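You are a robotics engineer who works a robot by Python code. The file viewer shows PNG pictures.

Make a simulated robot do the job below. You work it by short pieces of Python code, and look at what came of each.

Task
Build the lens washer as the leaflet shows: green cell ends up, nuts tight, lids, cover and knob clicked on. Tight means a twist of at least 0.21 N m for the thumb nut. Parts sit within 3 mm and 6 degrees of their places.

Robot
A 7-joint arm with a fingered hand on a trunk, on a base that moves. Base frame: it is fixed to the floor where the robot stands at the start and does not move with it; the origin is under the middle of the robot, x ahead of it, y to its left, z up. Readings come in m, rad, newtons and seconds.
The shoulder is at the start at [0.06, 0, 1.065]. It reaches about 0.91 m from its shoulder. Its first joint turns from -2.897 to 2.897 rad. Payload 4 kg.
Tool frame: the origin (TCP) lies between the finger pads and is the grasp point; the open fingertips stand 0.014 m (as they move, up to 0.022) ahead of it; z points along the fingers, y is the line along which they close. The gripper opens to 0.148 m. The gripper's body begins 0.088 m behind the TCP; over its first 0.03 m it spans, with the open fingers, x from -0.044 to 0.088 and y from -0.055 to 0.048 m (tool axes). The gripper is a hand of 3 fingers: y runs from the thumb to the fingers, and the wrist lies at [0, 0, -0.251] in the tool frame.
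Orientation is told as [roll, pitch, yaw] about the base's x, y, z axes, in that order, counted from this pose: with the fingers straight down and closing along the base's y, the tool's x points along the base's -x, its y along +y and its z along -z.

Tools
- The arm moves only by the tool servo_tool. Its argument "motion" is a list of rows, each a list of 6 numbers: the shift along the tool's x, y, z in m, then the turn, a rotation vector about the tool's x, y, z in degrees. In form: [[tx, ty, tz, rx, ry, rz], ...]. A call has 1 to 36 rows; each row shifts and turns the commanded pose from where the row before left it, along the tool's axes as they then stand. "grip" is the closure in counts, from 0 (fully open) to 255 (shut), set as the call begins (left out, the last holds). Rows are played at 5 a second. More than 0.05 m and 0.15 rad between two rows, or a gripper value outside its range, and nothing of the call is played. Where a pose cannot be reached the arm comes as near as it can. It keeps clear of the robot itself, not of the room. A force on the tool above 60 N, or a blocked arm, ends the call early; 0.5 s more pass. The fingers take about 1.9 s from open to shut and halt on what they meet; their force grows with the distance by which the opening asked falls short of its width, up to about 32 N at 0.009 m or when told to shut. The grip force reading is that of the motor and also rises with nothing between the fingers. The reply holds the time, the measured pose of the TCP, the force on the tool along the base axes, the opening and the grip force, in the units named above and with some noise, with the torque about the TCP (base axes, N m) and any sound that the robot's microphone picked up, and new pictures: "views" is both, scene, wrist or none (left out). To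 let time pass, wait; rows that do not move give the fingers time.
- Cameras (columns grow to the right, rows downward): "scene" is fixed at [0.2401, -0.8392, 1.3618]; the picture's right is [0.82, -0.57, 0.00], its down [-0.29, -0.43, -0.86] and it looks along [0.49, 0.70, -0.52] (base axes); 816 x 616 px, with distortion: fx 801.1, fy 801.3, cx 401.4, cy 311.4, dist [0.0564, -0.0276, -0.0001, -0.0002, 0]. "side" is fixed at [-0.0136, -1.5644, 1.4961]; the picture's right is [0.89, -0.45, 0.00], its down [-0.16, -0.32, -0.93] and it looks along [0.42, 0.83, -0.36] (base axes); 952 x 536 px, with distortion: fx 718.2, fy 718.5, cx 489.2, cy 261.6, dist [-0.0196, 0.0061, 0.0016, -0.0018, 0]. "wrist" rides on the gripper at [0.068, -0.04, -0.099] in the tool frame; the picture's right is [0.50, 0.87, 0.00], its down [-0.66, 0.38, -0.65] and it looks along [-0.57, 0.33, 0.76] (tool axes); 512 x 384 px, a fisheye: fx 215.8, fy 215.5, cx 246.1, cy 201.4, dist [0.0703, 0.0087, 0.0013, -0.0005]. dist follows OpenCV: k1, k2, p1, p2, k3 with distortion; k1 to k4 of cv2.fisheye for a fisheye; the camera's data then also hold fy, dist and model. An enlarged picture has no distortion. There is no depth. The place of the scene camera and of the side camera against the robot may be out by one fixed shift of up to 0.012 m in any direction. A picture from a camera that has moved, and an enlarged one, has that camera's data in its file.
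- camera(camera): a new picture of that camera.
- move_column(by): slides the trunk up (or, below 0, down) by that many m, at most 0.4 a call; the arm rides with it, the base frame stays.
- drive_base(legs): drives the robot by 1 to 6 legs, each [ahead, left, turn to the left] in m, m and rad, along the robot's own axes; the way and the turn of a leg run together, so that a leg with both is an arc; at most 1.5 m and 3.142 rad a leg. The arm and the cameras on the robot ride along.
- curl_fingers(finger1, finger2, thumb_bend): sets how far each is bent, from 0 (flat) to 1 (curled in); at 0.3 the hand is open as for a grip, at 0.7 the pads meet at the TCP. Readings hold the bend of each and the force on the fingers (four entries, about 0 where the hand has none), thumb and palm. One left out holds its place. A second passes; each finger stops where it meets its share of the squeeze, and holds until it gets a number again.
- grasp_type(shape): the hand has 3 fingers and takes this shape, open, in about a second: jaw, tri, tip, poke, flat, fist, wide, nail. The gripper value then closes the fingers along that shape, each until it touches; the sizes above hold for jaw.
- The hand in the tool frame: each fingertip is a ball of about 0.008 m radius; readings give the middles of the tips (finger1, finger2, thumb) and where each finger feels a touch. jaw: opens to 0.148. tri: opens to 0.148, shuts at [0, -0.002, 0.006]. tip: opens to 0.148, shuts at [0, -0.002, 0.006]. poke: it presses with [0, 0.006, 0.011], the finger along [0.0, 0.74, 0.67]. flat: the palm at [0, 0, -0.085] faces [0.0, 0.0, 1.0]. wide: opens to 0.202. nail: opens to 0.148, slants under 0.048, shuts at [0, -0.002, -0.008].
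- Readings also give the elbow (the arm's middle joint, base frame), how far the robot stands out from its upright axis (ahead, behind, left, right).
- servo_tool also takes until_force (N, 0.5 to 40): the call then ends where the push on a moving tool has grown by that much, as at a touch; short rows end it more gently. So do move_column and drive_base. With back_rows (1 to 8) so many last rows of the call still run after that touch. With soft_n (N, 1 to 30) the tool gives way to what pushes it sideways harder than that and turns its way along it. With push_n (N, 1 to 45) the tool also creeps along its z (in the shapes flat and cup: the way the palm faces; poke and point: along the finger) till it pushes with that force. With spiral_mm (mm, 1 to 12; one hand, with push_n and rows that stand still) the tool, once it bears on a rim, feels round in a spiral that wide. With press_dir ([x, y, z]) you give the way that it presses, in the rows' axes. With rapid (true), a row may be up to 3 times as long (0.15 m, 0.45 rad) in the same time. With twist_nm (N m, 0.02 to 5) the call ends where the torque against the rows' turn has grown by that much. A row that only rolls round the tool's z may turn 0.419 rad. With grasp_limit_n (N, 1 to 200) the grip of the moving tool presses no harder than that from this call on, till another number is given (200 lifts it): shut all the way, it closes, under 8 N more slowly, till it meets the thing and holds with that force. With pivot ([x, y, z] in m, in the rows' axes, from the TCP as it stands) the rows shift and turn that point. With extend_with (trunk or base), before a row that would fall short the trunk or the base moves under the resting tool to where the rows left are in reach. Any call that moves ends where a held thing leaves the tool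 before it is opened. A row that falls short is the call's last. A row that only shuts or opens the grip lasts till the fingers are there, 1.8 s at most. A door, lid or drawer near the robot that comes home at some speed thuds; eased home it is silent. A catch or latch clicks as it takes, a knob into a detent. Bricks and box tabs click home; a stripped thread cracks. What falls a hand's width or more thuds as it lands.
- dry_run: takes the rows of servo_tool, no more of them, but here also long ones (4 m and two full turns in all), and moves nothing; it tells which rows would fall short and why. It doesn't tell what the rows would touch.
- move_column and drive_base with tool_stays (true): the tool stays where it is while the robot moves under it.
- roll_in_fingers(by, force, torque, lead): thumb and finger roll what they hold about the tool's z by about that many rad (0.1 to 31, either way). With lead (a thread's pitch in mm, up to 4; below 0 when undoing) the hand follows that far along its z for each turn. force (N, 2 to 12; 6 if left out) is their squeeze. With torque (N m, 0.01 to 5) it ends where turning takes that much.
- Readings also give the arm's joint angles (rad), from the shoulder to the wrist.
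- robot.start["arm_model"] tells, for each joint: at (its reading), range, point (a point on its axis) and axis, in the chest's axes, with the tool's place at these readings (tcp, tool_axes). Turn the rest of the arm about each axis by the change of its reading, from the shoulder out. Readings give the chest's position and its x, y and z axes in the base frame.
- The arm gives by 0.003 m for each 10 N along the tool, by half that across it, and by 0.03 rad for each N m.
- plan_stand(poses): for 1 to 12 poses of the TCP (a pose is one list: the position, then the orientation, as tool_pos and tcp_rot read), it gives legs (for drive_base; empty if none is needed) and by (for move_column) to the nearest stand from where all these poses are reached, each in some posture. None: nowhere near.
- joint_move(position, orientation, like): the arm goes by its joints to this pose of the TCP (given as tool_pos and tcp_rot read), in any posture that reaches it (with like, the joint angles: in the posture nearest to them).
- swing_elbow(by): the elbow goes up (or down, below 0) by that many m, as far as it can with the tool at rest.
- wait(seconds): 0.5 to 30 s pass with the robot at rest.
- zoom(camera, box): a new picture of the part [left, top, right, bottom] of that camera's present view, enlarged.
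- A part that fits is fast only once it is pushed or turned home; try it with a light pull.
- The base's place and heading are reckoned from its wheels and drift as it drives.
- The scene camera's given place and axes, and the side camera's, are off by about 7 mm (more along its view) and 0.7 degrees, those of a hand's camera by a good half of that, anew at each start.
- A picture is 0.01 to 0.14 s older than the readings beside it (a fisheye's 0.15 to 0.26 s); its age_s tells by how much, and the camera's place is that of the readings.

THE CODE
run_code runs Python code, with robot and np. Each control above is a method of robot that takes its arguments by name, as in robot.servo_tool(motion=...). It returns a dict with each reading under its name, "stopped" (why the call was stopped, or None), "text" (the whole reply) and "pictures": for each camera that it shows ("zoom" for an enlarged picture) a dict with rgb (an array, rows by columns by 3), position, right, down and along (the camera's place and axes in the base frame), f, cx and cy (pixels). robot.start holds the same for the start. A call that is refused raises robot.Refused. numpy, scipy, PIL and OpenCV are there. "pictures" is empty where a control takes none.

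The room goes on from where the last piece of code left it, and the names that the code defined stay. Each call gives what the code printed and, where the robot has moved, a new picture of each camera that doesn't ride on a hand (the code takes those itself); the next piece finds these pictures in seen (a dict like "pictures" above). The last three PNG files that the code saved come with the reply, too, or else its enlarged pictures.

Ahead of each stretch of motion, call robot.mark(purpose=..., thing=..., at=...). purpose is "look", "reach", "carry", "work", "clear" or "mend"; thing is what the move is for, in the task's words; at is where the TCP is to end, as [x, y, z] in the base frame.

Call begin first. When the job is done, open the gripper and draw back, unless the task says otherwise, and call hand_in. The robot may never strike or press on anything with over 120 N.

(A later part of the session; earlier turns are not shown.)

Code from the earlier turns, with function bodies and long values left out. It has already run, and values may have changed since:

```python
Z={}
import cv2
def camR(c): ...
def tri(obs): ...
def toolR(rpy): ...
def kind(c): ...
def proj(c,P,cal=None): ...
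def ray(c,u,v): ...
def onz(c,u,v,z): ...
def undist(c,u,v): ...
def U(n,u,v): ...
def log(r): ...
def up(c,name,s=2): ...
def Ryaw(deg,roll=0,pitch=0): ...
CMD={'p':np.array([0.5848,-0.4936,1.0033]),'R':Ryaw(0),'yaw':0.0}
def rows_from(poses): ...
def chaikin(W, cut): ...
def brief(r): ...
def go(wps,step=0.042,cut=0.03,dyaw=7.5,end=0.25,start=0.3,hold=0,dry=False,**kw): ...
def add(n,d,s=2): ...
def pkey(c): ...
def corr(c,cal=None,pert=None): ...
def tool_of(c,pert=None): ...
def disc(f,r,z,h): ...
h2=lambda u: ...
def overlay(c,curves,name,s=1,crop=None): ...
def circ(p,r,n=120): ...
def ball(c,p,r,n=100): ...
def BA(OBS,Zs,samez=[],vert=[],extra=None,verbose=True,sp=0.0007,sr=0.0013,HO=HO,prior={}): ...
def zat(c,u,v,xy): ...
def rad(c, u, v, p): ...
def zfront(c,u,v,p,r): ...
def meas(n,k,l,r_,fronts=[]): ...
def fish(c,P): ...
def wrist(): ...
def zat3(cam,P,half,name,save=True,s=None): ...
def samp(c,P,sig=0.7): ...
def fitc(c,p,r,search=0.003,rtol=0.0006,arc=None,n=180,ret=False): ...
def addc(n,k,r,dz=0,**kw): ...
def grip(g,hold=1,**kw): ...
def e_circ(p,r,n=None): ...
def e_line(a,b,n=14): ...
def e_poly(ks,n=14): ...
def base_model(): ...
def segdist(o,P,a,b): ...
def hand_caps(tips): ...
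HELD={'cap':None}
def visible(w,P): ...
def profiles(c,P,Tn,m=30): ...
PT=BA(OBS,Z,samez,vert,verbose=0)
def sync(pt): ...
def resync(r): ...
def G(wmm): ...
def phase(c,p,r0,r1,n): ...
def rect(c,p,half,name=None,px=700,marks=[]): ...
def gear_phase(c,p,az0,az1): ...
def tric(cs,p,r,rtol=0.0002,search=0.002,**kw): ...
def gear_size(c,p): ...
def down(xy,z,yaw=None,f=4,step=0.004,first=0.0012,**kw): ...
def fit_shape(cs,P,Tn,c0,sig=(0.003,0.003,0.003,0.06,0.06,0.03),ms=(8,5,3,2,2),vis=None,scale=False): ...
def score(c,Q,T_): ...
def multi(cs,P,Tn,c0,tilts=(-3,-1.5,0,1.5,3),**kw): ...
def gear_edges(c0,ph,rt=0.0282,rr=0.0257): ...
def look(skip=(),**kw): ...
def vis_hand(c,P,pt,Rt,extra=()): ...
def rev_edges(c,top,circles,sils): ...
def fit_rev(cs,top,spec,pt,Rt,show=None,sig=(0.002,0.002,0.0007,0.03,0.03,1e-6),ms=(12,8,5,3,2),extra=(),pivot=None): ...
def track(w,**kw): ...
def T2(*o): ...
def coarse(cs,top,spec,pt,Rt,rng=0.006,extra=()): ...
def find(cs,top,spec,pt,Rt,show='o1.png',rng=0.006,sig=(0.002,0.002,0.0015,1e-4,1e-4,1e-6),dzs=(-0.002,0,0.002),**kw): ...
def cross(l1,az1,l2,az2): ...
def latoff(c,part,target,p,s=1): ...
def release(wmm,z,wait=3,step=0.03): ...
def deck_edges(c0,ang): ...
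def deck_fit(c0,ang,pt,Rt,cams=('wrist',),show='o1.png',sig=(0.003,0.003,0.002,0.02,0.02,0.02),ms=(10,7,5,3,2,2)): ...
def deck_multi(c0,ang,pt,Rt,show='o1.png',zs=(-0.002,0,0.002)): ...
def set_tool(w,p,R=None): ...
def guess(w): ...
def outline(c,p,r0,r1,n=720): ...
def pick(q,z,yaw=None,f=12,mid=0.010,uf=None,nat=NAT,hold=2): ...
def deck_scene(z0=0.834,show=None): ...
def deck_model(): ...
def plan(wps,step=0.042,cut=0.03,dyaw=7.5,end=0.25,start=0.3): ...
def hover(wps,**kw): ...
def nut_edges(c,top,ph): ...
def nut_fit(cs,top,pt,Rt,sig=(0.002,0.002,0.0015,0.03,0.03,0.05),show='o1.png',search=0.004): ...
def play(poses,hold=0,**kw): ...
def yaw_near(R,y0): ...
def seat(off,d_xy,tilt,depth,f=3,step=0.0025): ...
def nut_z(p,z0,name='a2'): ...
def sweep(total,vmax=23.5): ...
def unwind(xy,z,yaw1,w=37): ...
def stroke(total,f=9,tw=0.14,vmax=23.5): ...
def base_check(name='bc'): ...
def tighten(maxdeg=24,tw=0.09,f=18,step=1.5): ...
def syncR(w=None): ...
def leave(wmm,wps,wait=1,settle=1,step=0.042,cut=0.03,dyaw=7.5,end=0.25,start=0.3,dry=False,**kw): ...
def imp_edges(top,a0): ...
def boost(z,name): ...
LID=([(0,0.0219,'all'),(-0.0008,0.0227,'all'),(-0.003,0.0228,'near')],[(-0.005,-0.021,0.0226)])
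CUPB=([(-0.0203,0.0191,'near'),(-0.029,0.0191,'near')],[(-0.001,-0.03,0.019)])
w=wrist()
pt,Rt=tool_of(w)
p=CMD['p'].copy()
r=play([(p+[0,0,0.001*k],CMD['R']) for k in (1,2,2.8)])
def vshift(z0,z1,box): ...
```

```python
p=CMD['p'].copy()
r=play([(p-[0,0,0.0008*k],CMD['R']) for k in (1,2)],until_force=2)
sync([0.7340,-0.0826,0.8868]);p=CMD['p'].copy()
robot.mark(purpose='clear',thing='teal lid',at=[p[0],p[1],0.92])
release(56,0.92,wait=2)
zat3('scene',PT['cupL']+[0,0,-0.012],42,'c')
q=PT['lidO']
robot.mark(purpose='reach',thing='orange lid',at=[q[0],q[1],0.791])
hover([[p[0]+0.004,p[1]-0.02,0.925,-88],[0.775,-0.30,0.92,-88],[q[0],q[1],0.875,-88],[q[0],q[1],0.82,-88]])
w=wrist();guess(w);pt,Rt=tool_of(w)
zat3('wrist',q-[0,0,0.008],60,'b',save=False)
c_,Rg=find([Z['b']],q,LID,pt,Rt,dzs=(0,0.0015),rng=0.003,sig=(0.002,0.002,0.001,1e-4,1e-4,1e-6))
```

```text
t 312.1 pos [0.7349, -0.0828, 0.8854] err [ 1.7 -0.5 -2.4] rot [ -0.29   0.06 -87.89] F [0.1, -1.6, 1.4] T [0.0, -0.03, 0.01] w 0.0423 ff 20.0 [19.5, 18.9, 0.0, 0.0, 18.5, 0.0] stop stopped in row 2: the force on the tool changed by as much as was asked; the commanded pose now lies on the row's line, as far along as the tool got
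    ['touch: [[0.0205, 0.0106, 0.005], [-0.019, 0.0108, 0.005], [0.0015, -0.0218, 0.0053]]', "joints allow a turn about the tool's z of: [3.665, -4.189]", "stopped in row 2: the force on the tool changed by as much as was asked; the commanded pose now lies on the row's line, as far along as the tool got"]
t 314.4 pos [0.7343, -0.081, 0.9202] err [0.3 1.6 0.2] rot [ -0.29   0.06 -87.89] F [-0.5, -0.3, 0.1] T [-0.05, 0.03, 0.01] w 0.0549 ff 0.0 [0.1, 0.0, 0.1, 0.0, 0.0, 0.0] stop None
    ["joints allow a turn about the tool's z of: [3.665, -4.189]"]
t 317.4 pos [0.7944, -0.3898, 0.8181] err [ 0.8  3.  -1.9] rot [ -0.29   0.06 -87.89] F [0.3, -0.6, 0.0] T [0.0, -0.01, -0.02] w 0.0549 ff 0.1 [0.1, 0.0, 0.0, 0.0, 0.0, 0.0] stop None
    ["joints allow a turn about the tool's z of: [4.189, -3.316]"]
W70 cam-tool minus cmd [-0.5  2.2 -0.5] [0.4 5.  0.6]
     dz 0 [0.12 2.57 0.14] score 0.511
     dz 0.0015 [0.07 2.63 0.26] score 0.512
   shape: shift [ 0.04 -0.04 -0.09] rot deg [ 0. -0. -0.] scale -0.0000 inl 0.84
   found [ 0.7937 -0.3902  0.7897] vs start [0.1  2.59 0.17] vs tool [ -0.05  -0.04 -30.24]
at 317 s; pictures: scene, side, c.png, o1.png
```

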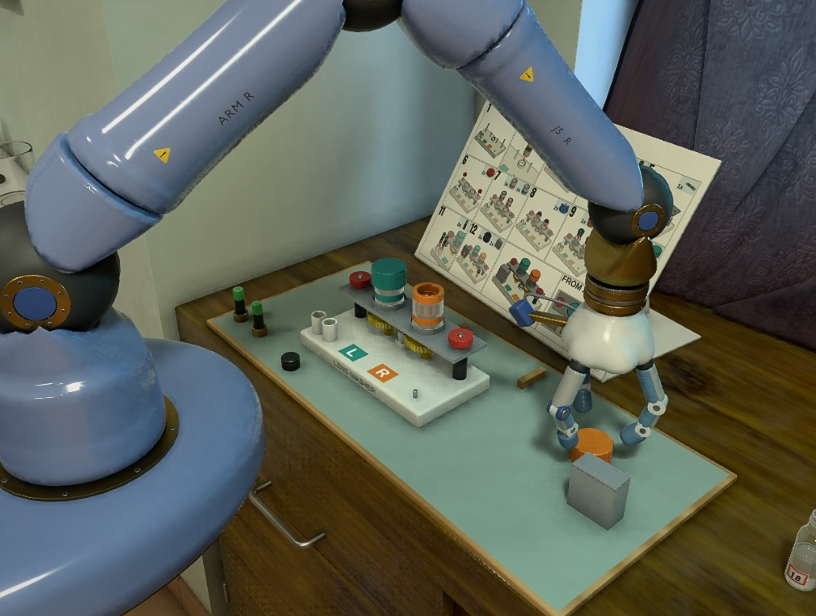

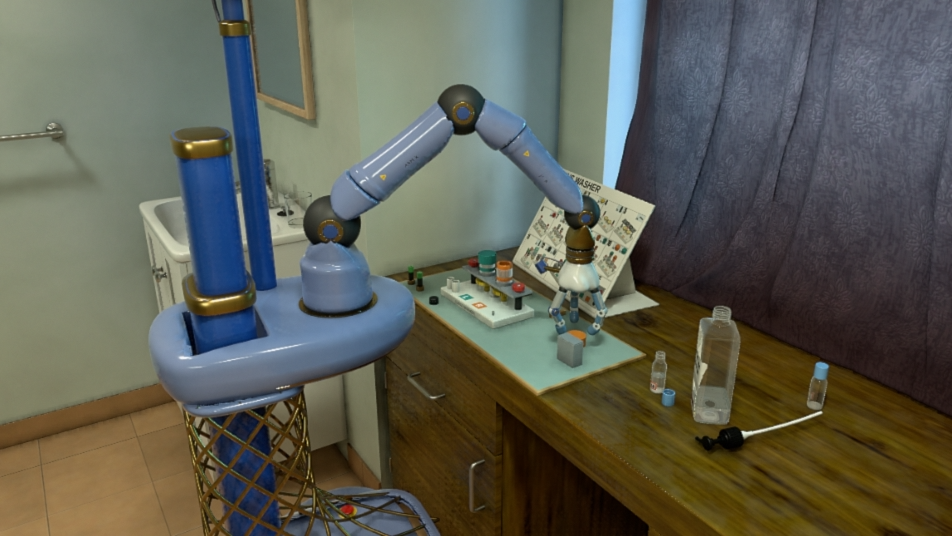

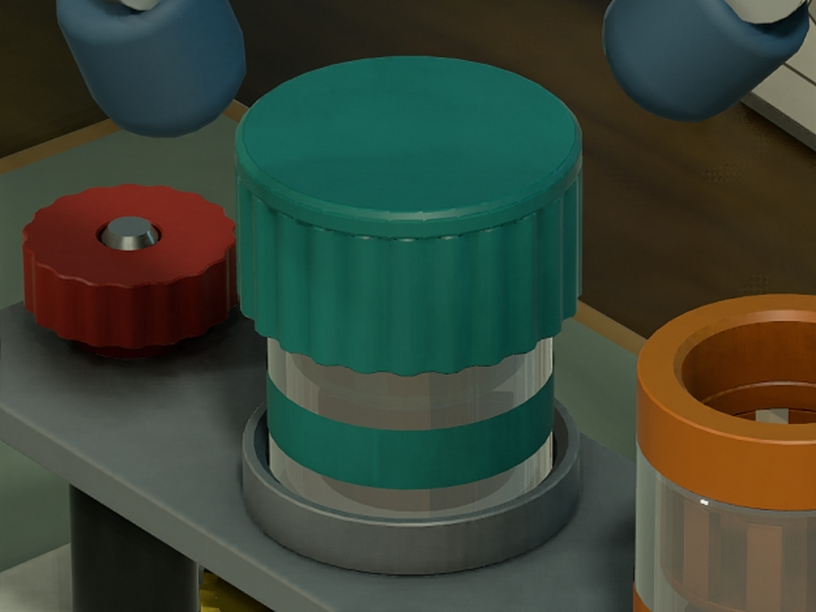

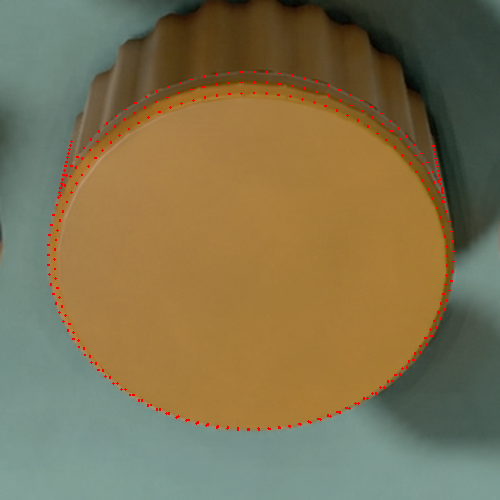

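```python
q=c_.copy();sync(q-(c_-pt))
r=pick(q,q[2]+0.0008,f=20,nat=np.array([0,0.0002,0]))
w=wrist();guess(w);pt,Rt=tool_of(w)
zat3('wrist',q-[0,0,0.006],75,'b',save=False)
c_,Rg=find([Z['b']],pt+[0,0,0.0],LID,pt,Rt,dzs=(-0.001,0.001),rng=0.002,sig=(0.002,0.002,0.002,1e-4,1e-4,1e-6))
print(pt,CMD['p'],Rt.T@(c_-pt)*1000)
```

```text
t 318.8 pos [0.7949, -0.3919, 0.7885] err [ 1.4 -1.6 -2. ] rot [ -0.29   0.06 -87.89] F [-0.3, -0.6, -0.6] T [0.01, 0.03, 0.02] w 0.0549 ff 0.0 [0.0, 0.1, 0.0, 0.0, 0.0, 0.0] stop None
    ["joints allow a turn about the tool's z of: [4.189, -3.316]"]
t 320.1 pos [0.7949, -0.3919, 0.7886] err [ 1.4 -1.6 -1.9] rot [ -0.29   0.06 -87.89] F [0.2, 0.7, 0.2] T [0.01, -0.02, -0.04] w 0.0398 ff 19.8 [16.9, 17.5, 0.0, 0.1, 18.1, 0.1] stop None
    ['mean force: [0.06, -0.03, 0.06]', 'touch: [[0.0197, 0.0118, 0.0046], [-0.0197, 0.0101, 0.0049], [0.0004, -0.021, 0.0051]]', "joints allow a turn about the tool's z of: [4.189, -3.316]"]
   tips r [28.  26.8 26. ] z [4.9 4.8 4.6] centre [0.75 0.91] dia 37.8
W71 cam-tool minus cmd [-1.7 -1.2 -0.6] [ 1.2  6.2 -0.4]
     dz -0.001 [ 2.01 -0.97 -0.6 ] score 0.484
     dz 0.001 [0.51 1.32 1.7 ] score 0.582
   shape: shift [-0.02  0.02  0.03] rot deg [ 0. -0.  0.] scale 0.0000 inl 0.87
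   found [ 0.7939 -0.3904  0.7922] vs start [0.49 1.34 1.73] vs tool [0.49 1.34 1.73]
[ 0.7934 -0.3917  0.7905] [ 0.7935 -0.3903  0.7905] [ 1.3192  0.5334 -1.7332]
at 320 s; pictures: scene, side, o1.png
```

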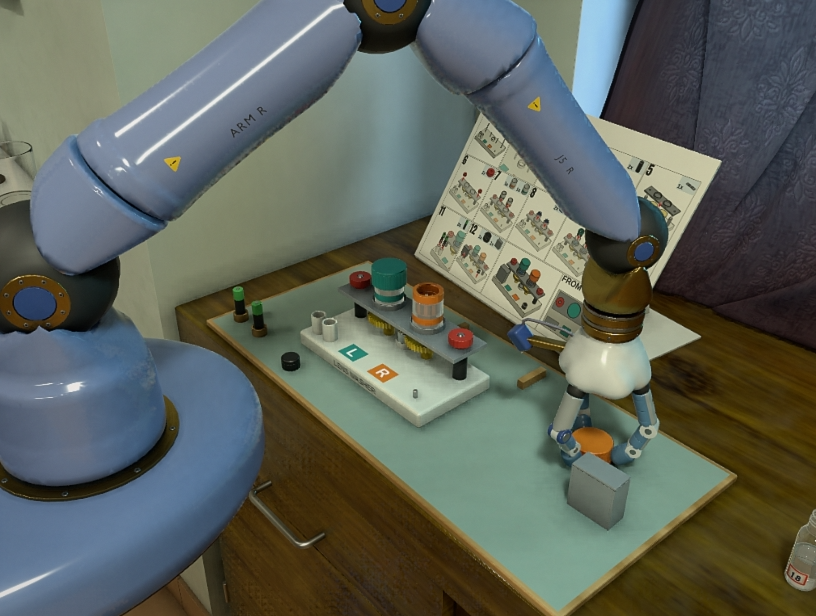

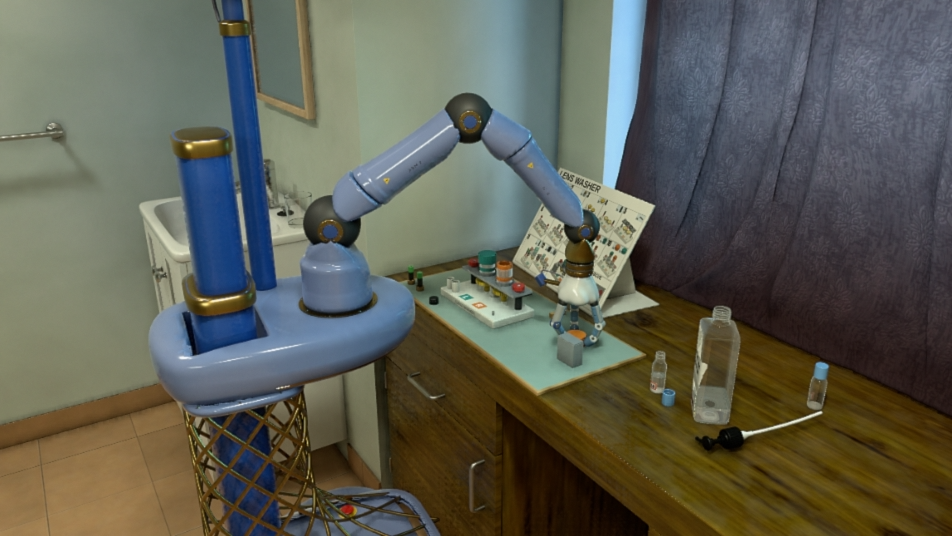

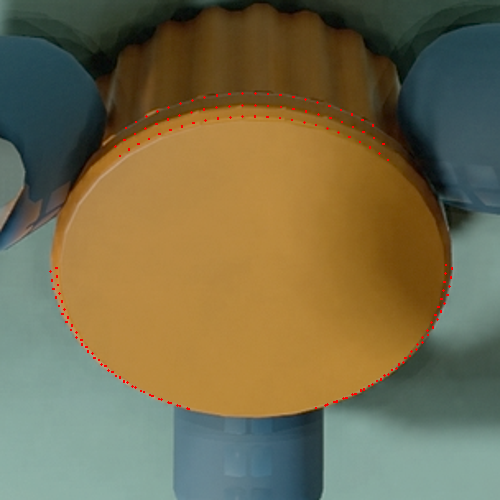

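```python
off=c_-pt;HELD['cap']=(np.array([0,0,0.002]),np.array([0,0,0.018]),0.026)
PT['cupR']=np.array([0.7425,-0.1555,0.874])
t=PT['cupR']-off-[0.0005,0,0];sync([0.7937,-0.3912,0.790]);p=CMD['p'].copy();y=CMD['yaw']
robot.mark(purpose='carry',thing='orange lid',at=[t[0],t[1],0.887])
hover([[p[0],p[1],0.87,y],[0.772,-0.29,0.925,-88],[t[0],t[1],0.93,-88],[t[0],t[1],0.912,-88]],start=0.25)
w=wrist();track(w);pt,Rt=tool_of(w)
zat3('wrist',pt+[0,0,-0.03],70,'b');zat3('scene',PT['cupR']+[0,0,0.012],42,'a')
cw,Rg=find([Z['b']],PT['cupR'],CUPB,pt,Rt,dzs=(0,),show=None,rng=0.003,sig=(0.002,0.002,0.0002,1e-4,1e-4,1e-6))
cb,Rg=find([Z['b']],pt+off,LID,pt,Rt,dzs=(0,),rng=0.001,sig=(0.002,0.002,0.001,1e-4,1e-4,1e-6));print((cb-cw)*1000)
```

```text
t 323.3 pos [0.7427, -0.1572, 0.9102] err [ 1.2 -0.4 -1.8] rot [ -0.29   0.06 -87.89] F [0.2, 0.1, -0.8] T [-0.01, 0.02, 0.0] w 0.0401 ff 19.7 [17.1, 17.1, 0.0, 0.0, 18.7, 0.0] stop None
    ['touch: [[0.0201, 0.0113, 0.0042], [-0.0198, 0.0102, 0.0054], [0.0005, -0.0206, 0.0043]]', "joints allow a turn about the tool's z of: [3.84, -4.014]"]
W72 cam-tool minus cmd [-0.8 -0.3 -2.1] [ 0.8  4.2 -0.5]
track ['R 48/56', 'L 56/56', 'pin 5/16', 'ebL 1/16'] 
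   tool [ 0.7412 -0.1587  0.9115] minus cmd [-0.29 -1.82 -0.52] rot [-0.7 -0.3 -0.8] pert [ 0.4 -1.5  1.6 -0.8  0.1  1.4]
     dz 0 [-0.2   0.18  0.03] score 0.825
   shape: shift [-0.01  0.01  0.03] rot deg [ 0.  0. -0.] scale 0.0000 inl 0.93
   found [ 0.7423 -0.1553  0.8741] vs start [-0.2   0.19  0.07] vs tool [  1.08   3.35 -37.41]
     dz 0 [ 0.14 -0.66 -0.26] score 0.521
   shape: shift [ 0.03 -0.03 -0.04] rot deg [ 0. -0.  0.] scale -0.0000 inl 0.85
   found [ 0.7419 -0.158   0.9129] vs start [ 0.17 -0.68 -0.31] vs tool [0.66 0.65 1.43]
[-0.413  -2.694  38.8373]
at 323 s; pictures: scene, side, b.png, a.png, o1.png
```

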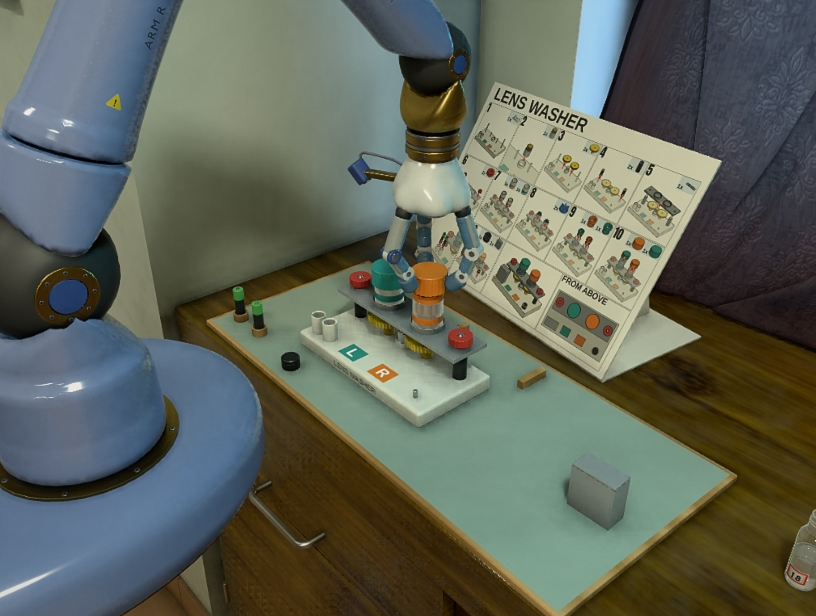

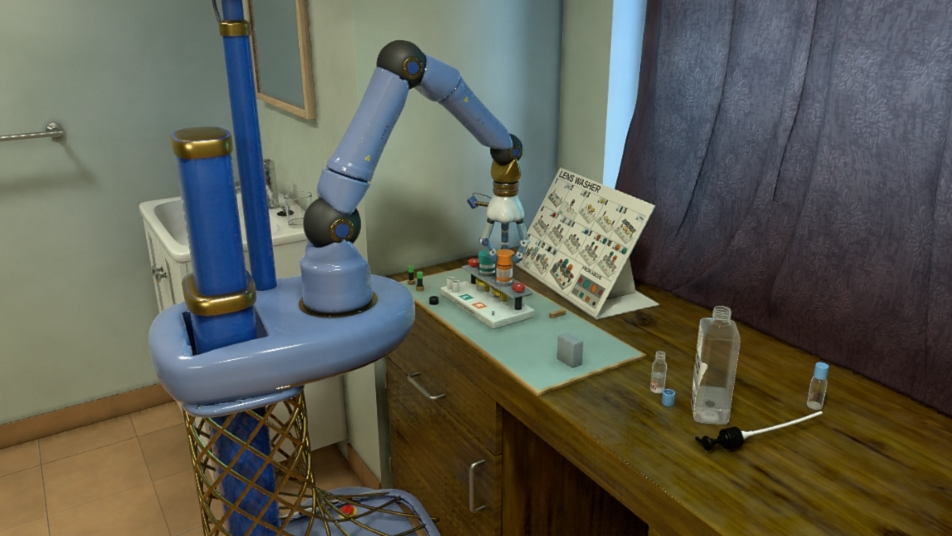

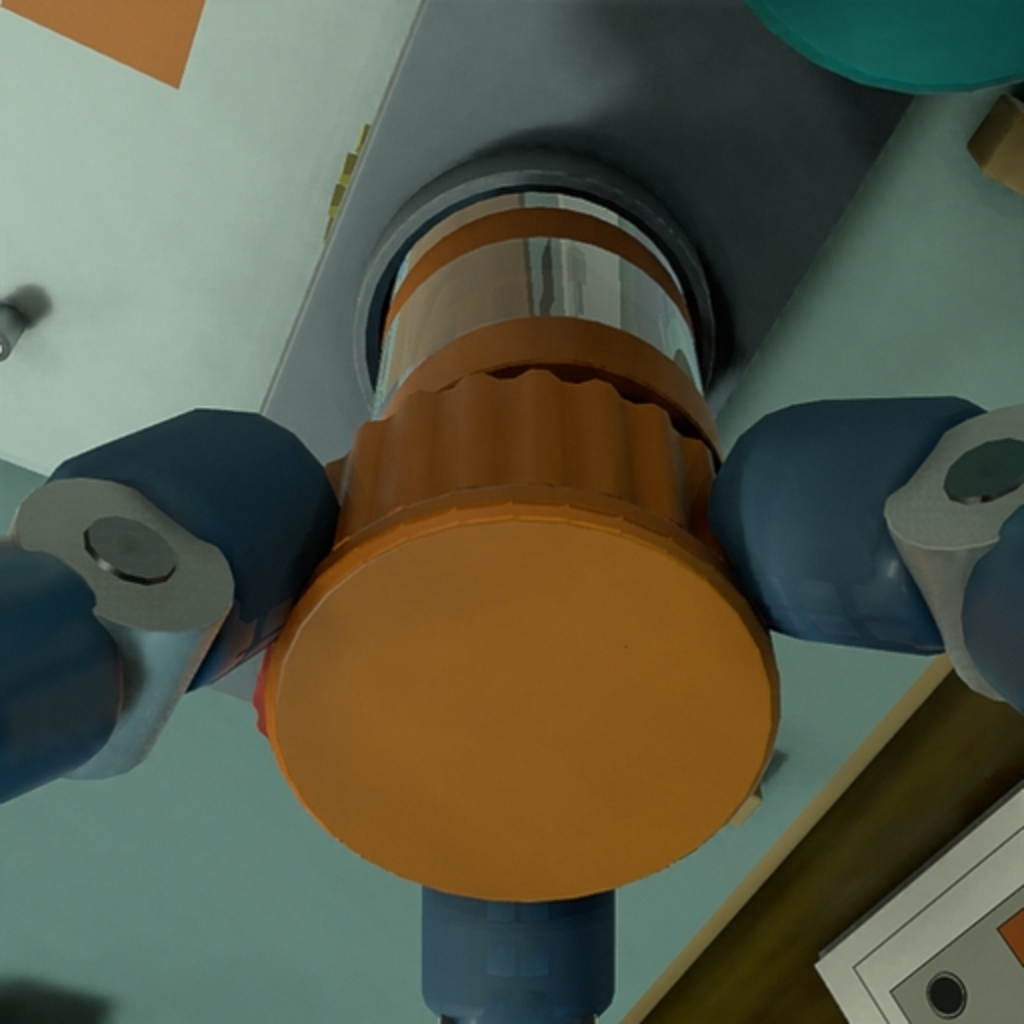

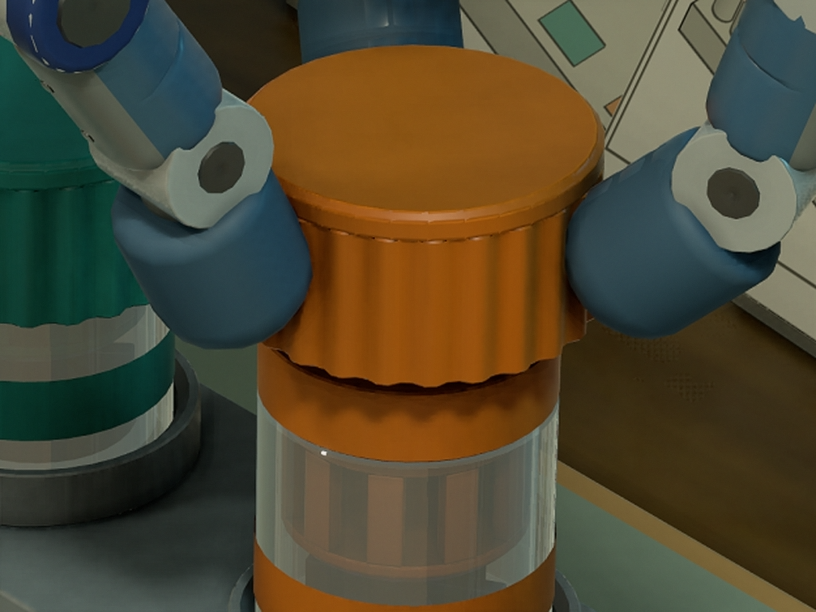

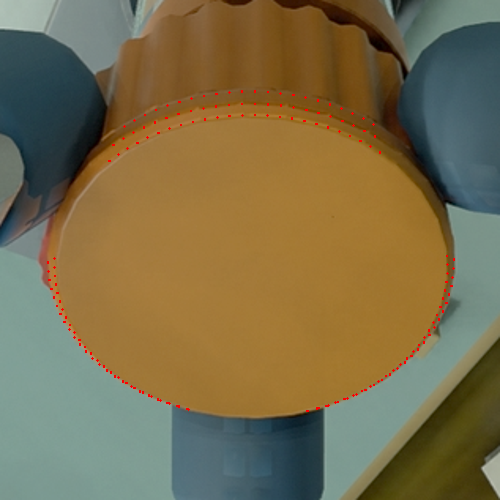

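```python
p=CMD['p'].copy();d=np.array([0.0004,0.0022,0])
r=play([(p+d*0.55+[0,0,-0.0004],CMD['R']),(p+d+[0,0,-0.001],CMD['R']),(p+d+[0,0,-0.0016],CMD['R'])])
w=wrist();track(w);pt,Rt=tool_of(w)
zat3('wrist',pt+[0,0,-0.03],70,'b');zat3('scene',PT['cupR']+[0,0,0.012],42,'a')
cw,Rg=find([Z['b']],PT['cupR'],CUPB,pt,Rt,dzs=(0,),show=None,rng=0.003,sig=(0.002,0.002,0.0002,1e-4,1e-4,1e-6))
cb,Rg=find([Z['b']],pt+off,LID,pt,Rt,dzs=(0,),rng=0.001,show=None,sig=(0.002,0.002,0.001,1e-4,1e-4,1e-6));print((cb-cw)*1000)
```

```text
t 324.3 pos [0.7428, -0.1562, 0.9102] err [ 0.9 -1.6 -0.2] rot [ -0.29   0.06 -87.89] F [0.7, -0.4, -0.2] T [0.02, 0.01, 0.0] w 0.0401 ff 20.2 [17.0, 17.1, 0.0, 0.0, 18.5, 0.1] stop None
    ['touch: [[0.0201, 0.0111, 0.0049], [-0.0201, 0.0112, 0.0045], [0.0004, -0.0214, 0.0042]]', "joints allow a turn about the tool's z of: [3.84, -4.014]"]
W73 cam-tool minus cmd [-1.5 -1.1 -0.8] [ 1.4  7.3 -0.4]
track ['R 49/56', 'L 56/56', 'pin 9/16', 'efL 1/6', 'ebL 0/16'] 
   tool [ 0.7421 -0.1567  0.9102] minus cmd [ 0.16 -2.01 -0.24] rot [-0.1  1.  -0.8] pert [ 1.4 -0.9  0.4 -0.8 -1.7  1.3]
     dz 0 [0.   0.09 0.02] score 0.836
   shape: shift [-0.    0.01  0.02] rot deg [0. 0. 0.] scale 0.0000 inl 0.93
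   found [ 0.7425 -0.1554  0.874 ] vs start [0.   0.09 0.05] vs tool [  0.44   1.24 -36.12]
     dz 0 [ 0.15 -0.72 -0.34] score 0.522
   shape: shift [ 0.03 -0.03 -0.05] rot deg [0. 0. 0.] scale -0.0000 inl 0.83
   found [ 0.7427 -0.1561  0.9115] vs start [ 0.18 -0.75 -0.39] vs tool [0.67 0.59 1.35]
[ 0.2347 -0.6586 37.4607]
at 324 s; pictures: scene, side, b.png, a.png
```

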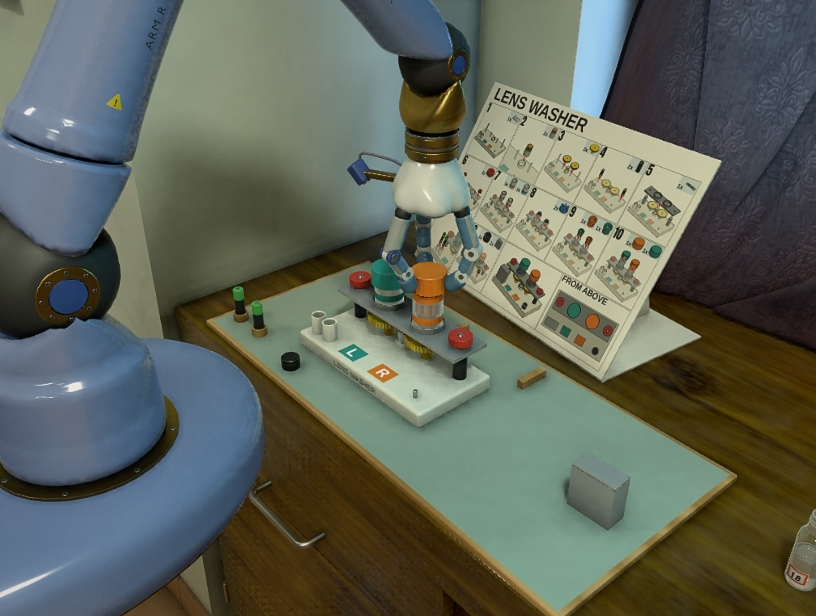

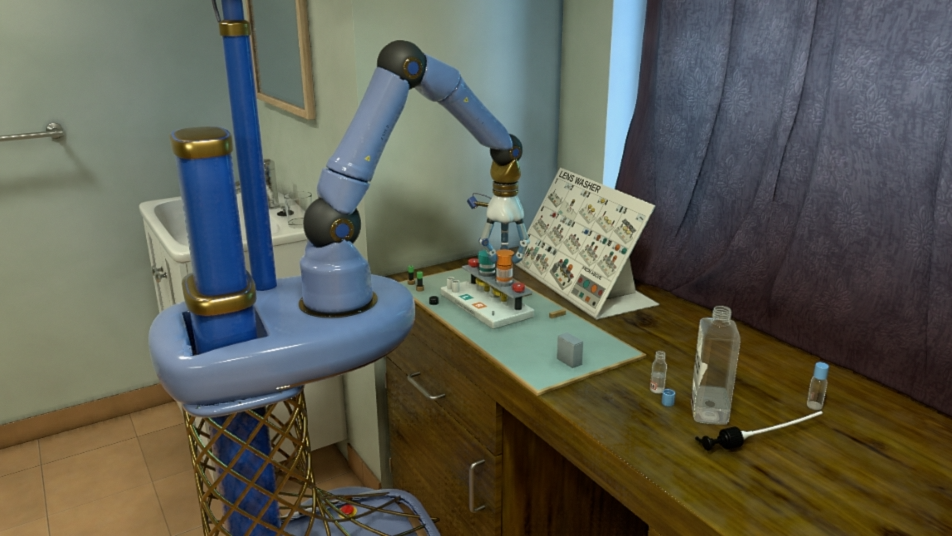

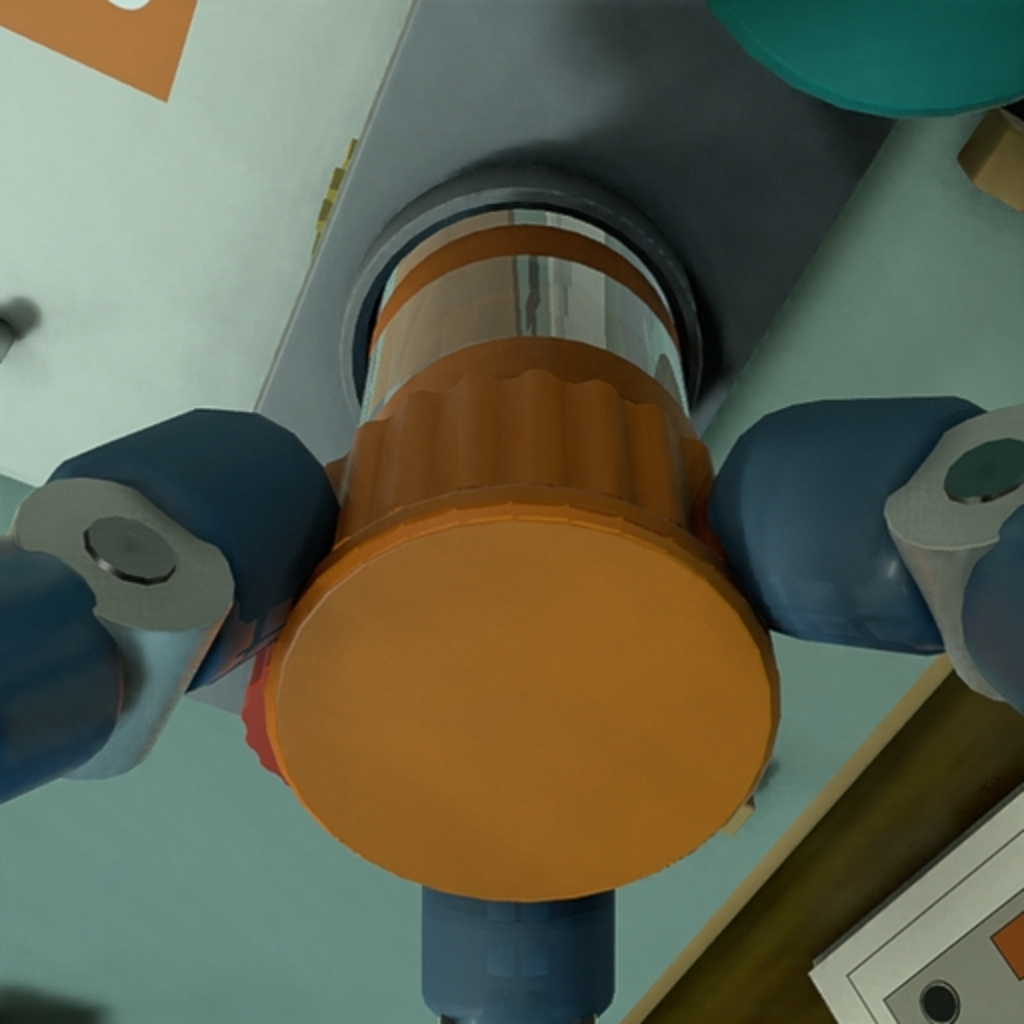

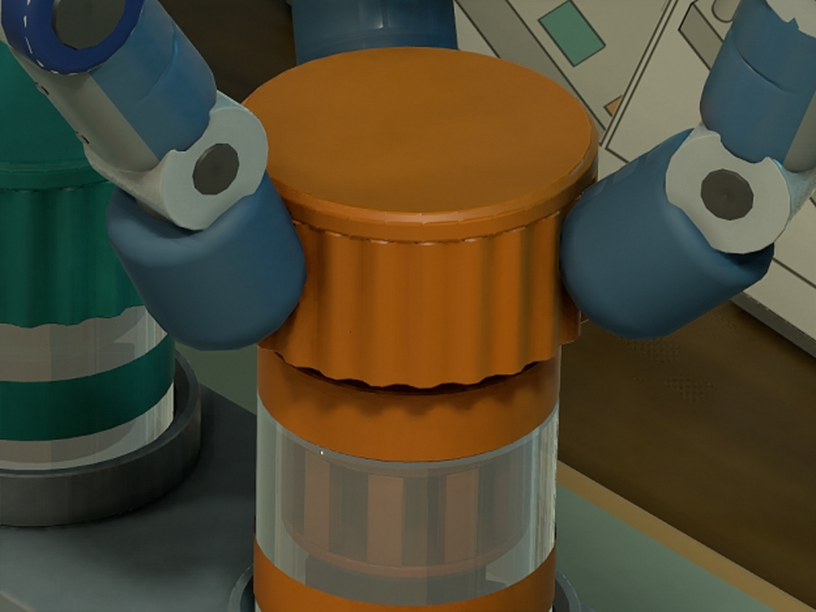

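```python
p=CMD['p'].copy()
r=down([p[0]-0.0001,p[1]+0.0006],p[2]-0.027,f=5,first=0.0012)
zat3('scene',PT['cupR']+[0,0,-0.005],42,'a0')
if r['stopped'] and abs(r['tool_pos'][2]-0.887)<0.002:
    p=CMD['p'].copy()
    robot.mark(purpose='work',thing='orange lid',at=[p[0],p[1],0.886])
    r=play([(p-[0,0,0.0012*k],CMD['R']) for k in range(1,12)],until_force=20)
    if r['stopped']: CMD['p'][2]=r['tool_pos'][2]+0.0005
    zat3('scene',PT['cupR']+[0,0,-0.005],42,'a')
    print('lid px',vshift(Z['a0'],Z['a'],(330,230,500,320)))
w=wrist();guess(w);pt,Rt=tool_of(w);print(pt);zat3('wrist',pt+[0,0,-0.03],70,'b')
```

```text
t 326.8 pos [0.7426, -0.1558, 0.8871] err [ 0.8 -1.8  3.7] rot [ -0.29   0.06 -87.89] F [-0.7, 0.6, 1.6] T [0.02, 0.01, 0.03] w 0.0407 ff 20.2 [17.8, 17.9, 0.0, 0.1, 20.5, 0.0] stop stopped in row 9: the force on the tool changed by as much as was asked; the commanded pose now lies on the row's line, as far along as the tool got
    ['touch: [[0.02, 0.011, 0.0048], [-0.0206, 0.0104, 0.005], [-0.0003, -0.0216, 0.0058]]', "joints allow a turn about the tool's z of: [3.84, -4.014]", "stopped in row 9: the force on the tool changed by as much as was asked; the commanded pose now lies on the row's line, as far along as the tool got"]
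t 329.4 pos [0.7437, -0.1565, 0.8853] err [ 1.9 -2.5 10.9] rot [ -0.46   0.06 -88.01] F [0.6, 0.0, 5.4] T [0.04, 0.03, 0.01] w 0.0421 ff 20.1 [19.3, 19.9, 0.0, 0.0, 19.7, 0.0] stop stopped in row 11: the force on the tool changed by as much as was asked; the commanded pose now lies on the row's line, as far along as the tool got
    ['touch: [[0.0198, 0.0109, 0.0054], [-0.0203, 0.0111, 0.0049], [-0.0002, -0.0223, 0.0045]]', "joints allow a turn about the tool's z of: [3.84, -4.014]", 'heard: snap', "stopped in row 11: the force on the tool changed by as much as was asked; the commanded pose now lies on the row's line, as far along as the tool got"]
lid px [7.9709 8.9928]
W74 cam-tool minus cmd [ 0.  -0.9 -0.3] [ 2.   7.1 -0.1]
[ 0.7428 -0.1557  0.8866]
at 329 s; pictures: scene, side, a0.png, a.png, b.png
```

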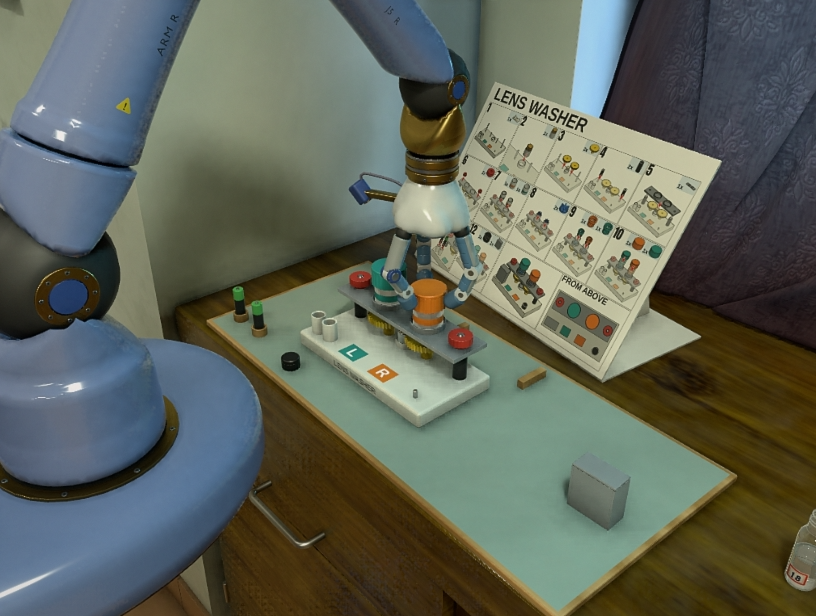

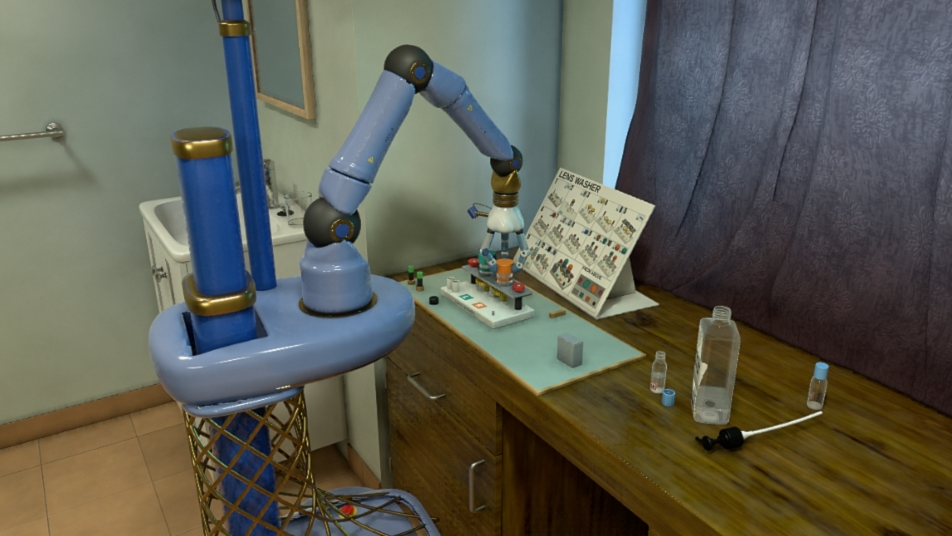

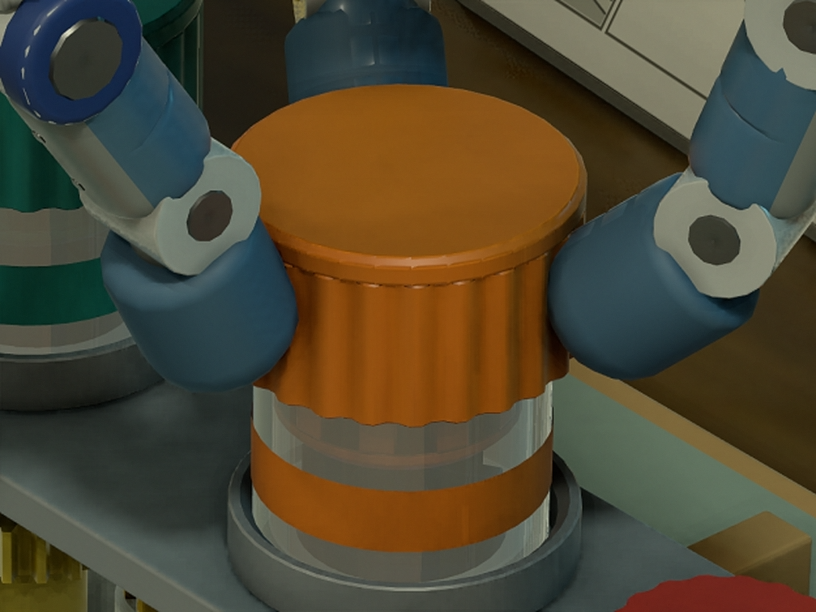

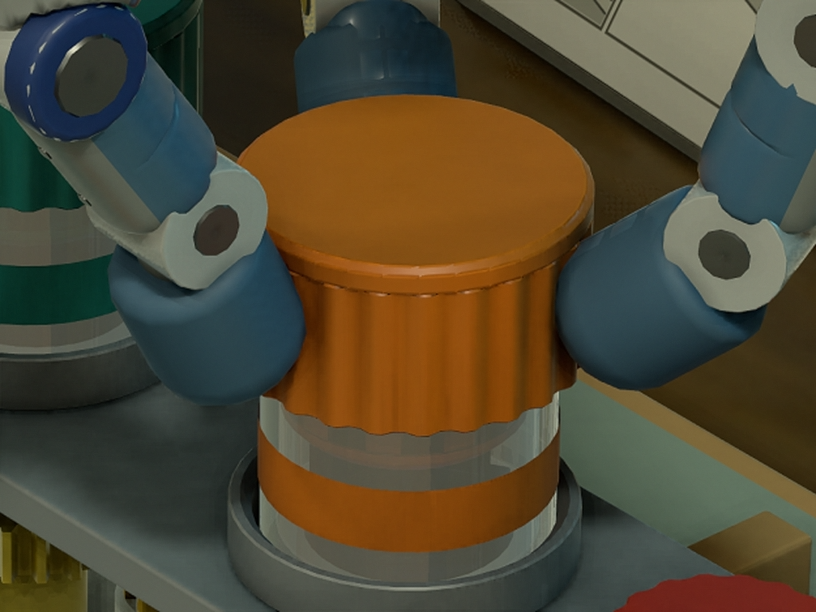

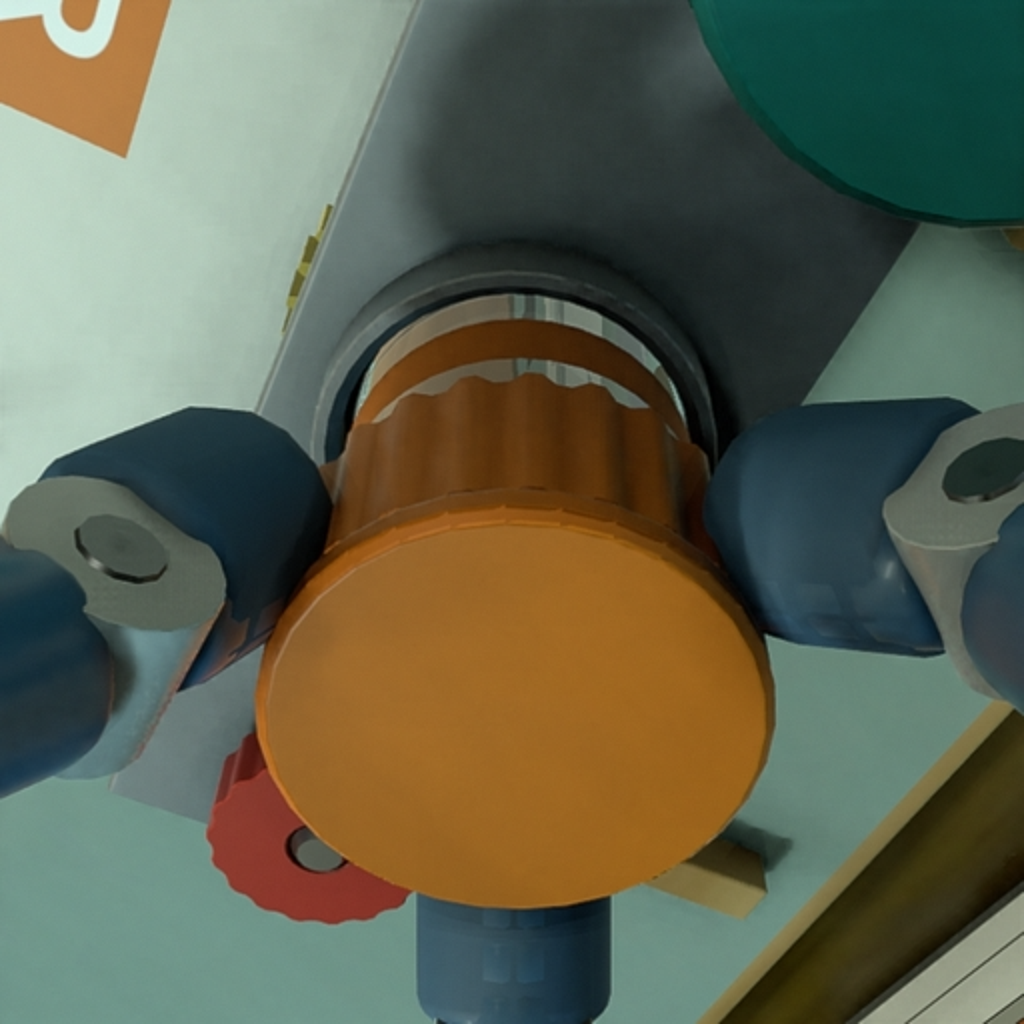

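```python
sync([0.7427,-0.1557,0.8860]);p=CMD['p'].copy();y=CMD['yaw']
robot.mark(purpose='clear',thing='orange lid',at=[p[0],p[1],0.92])
release(56,0.92,wait=2)
zat3('scene',(PT['cupR']+PT['cupL'])/2+[0,0,-0.012],55,'c')
q=PT['cellB']
robot.mark(purpose='reach',thing='cell',at=[q[0],q[1],0.817])
hover([[p[0]-0.012,p[1]+0.015,0.926,y],[0.64,-0.01,0.918,-94],[q[0],q[1],0.885,-95],[q[0],q[1],0.846,-95]],grip=G(26),grasp_limit_n=9)
w=wrist();
try: track(w,keys=['L','well1','well2','endL','efL'])
except Exception as e: print(e);guess(w)
pt,Rt=tool_of(w)
zat3('wrist',q-[0,0,0.015],50,'b');zat3('scene',q-[0,0,0.015],35,'a')
```

```text
t 332.1 pos [0.7425, -0.1543, 0.9185] err [-0.2  1.4 -1.5] rot [ -0.23   0.   -88.06] F [-0.1, -0.2, -1.0] T [0.0, -0.01, -0.02] w 0.0549 ff 0.1 [0.0, 0.0, 0.0, 0.0, 0.0, 0.0] stop None
    ["joints allow a turn about the tool's z of: [3.84, -4.014]"]
t 334.9 pos [0.6017, 0.0421, 0.8437] err [-0.8 -1.2 -2.3] rot [  0.11  -0.11 -94.82] F [-0.5, -0.1, 0.0] T [-0.03, 0.04, -0.03] w 0.0256 ff 0.0 [0.0, 0.0, 0.0, 0.0, 0.0, 0.0] stop None
    ["joints allow a turn about the tool's z of: [3.142, -4.887]"]
W75 cam-tool minus cmd [-1.7 -0.1 -1. ] [-0.6  0.4  2.7]
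track ['well1 28/32', 'well2 16/18', 'efL 16/16'] 
   tool [0.6006 0.0427 0.8453] minus cmd [-1.88 -0.6  -0.69] rot [ 0.5  1.  -0. ] pert [-0.3 -0.4  0.2 -0.9 -1.  -0. ]
at 335 s; pictures: scene, side, c.png, b.png, a.png
```

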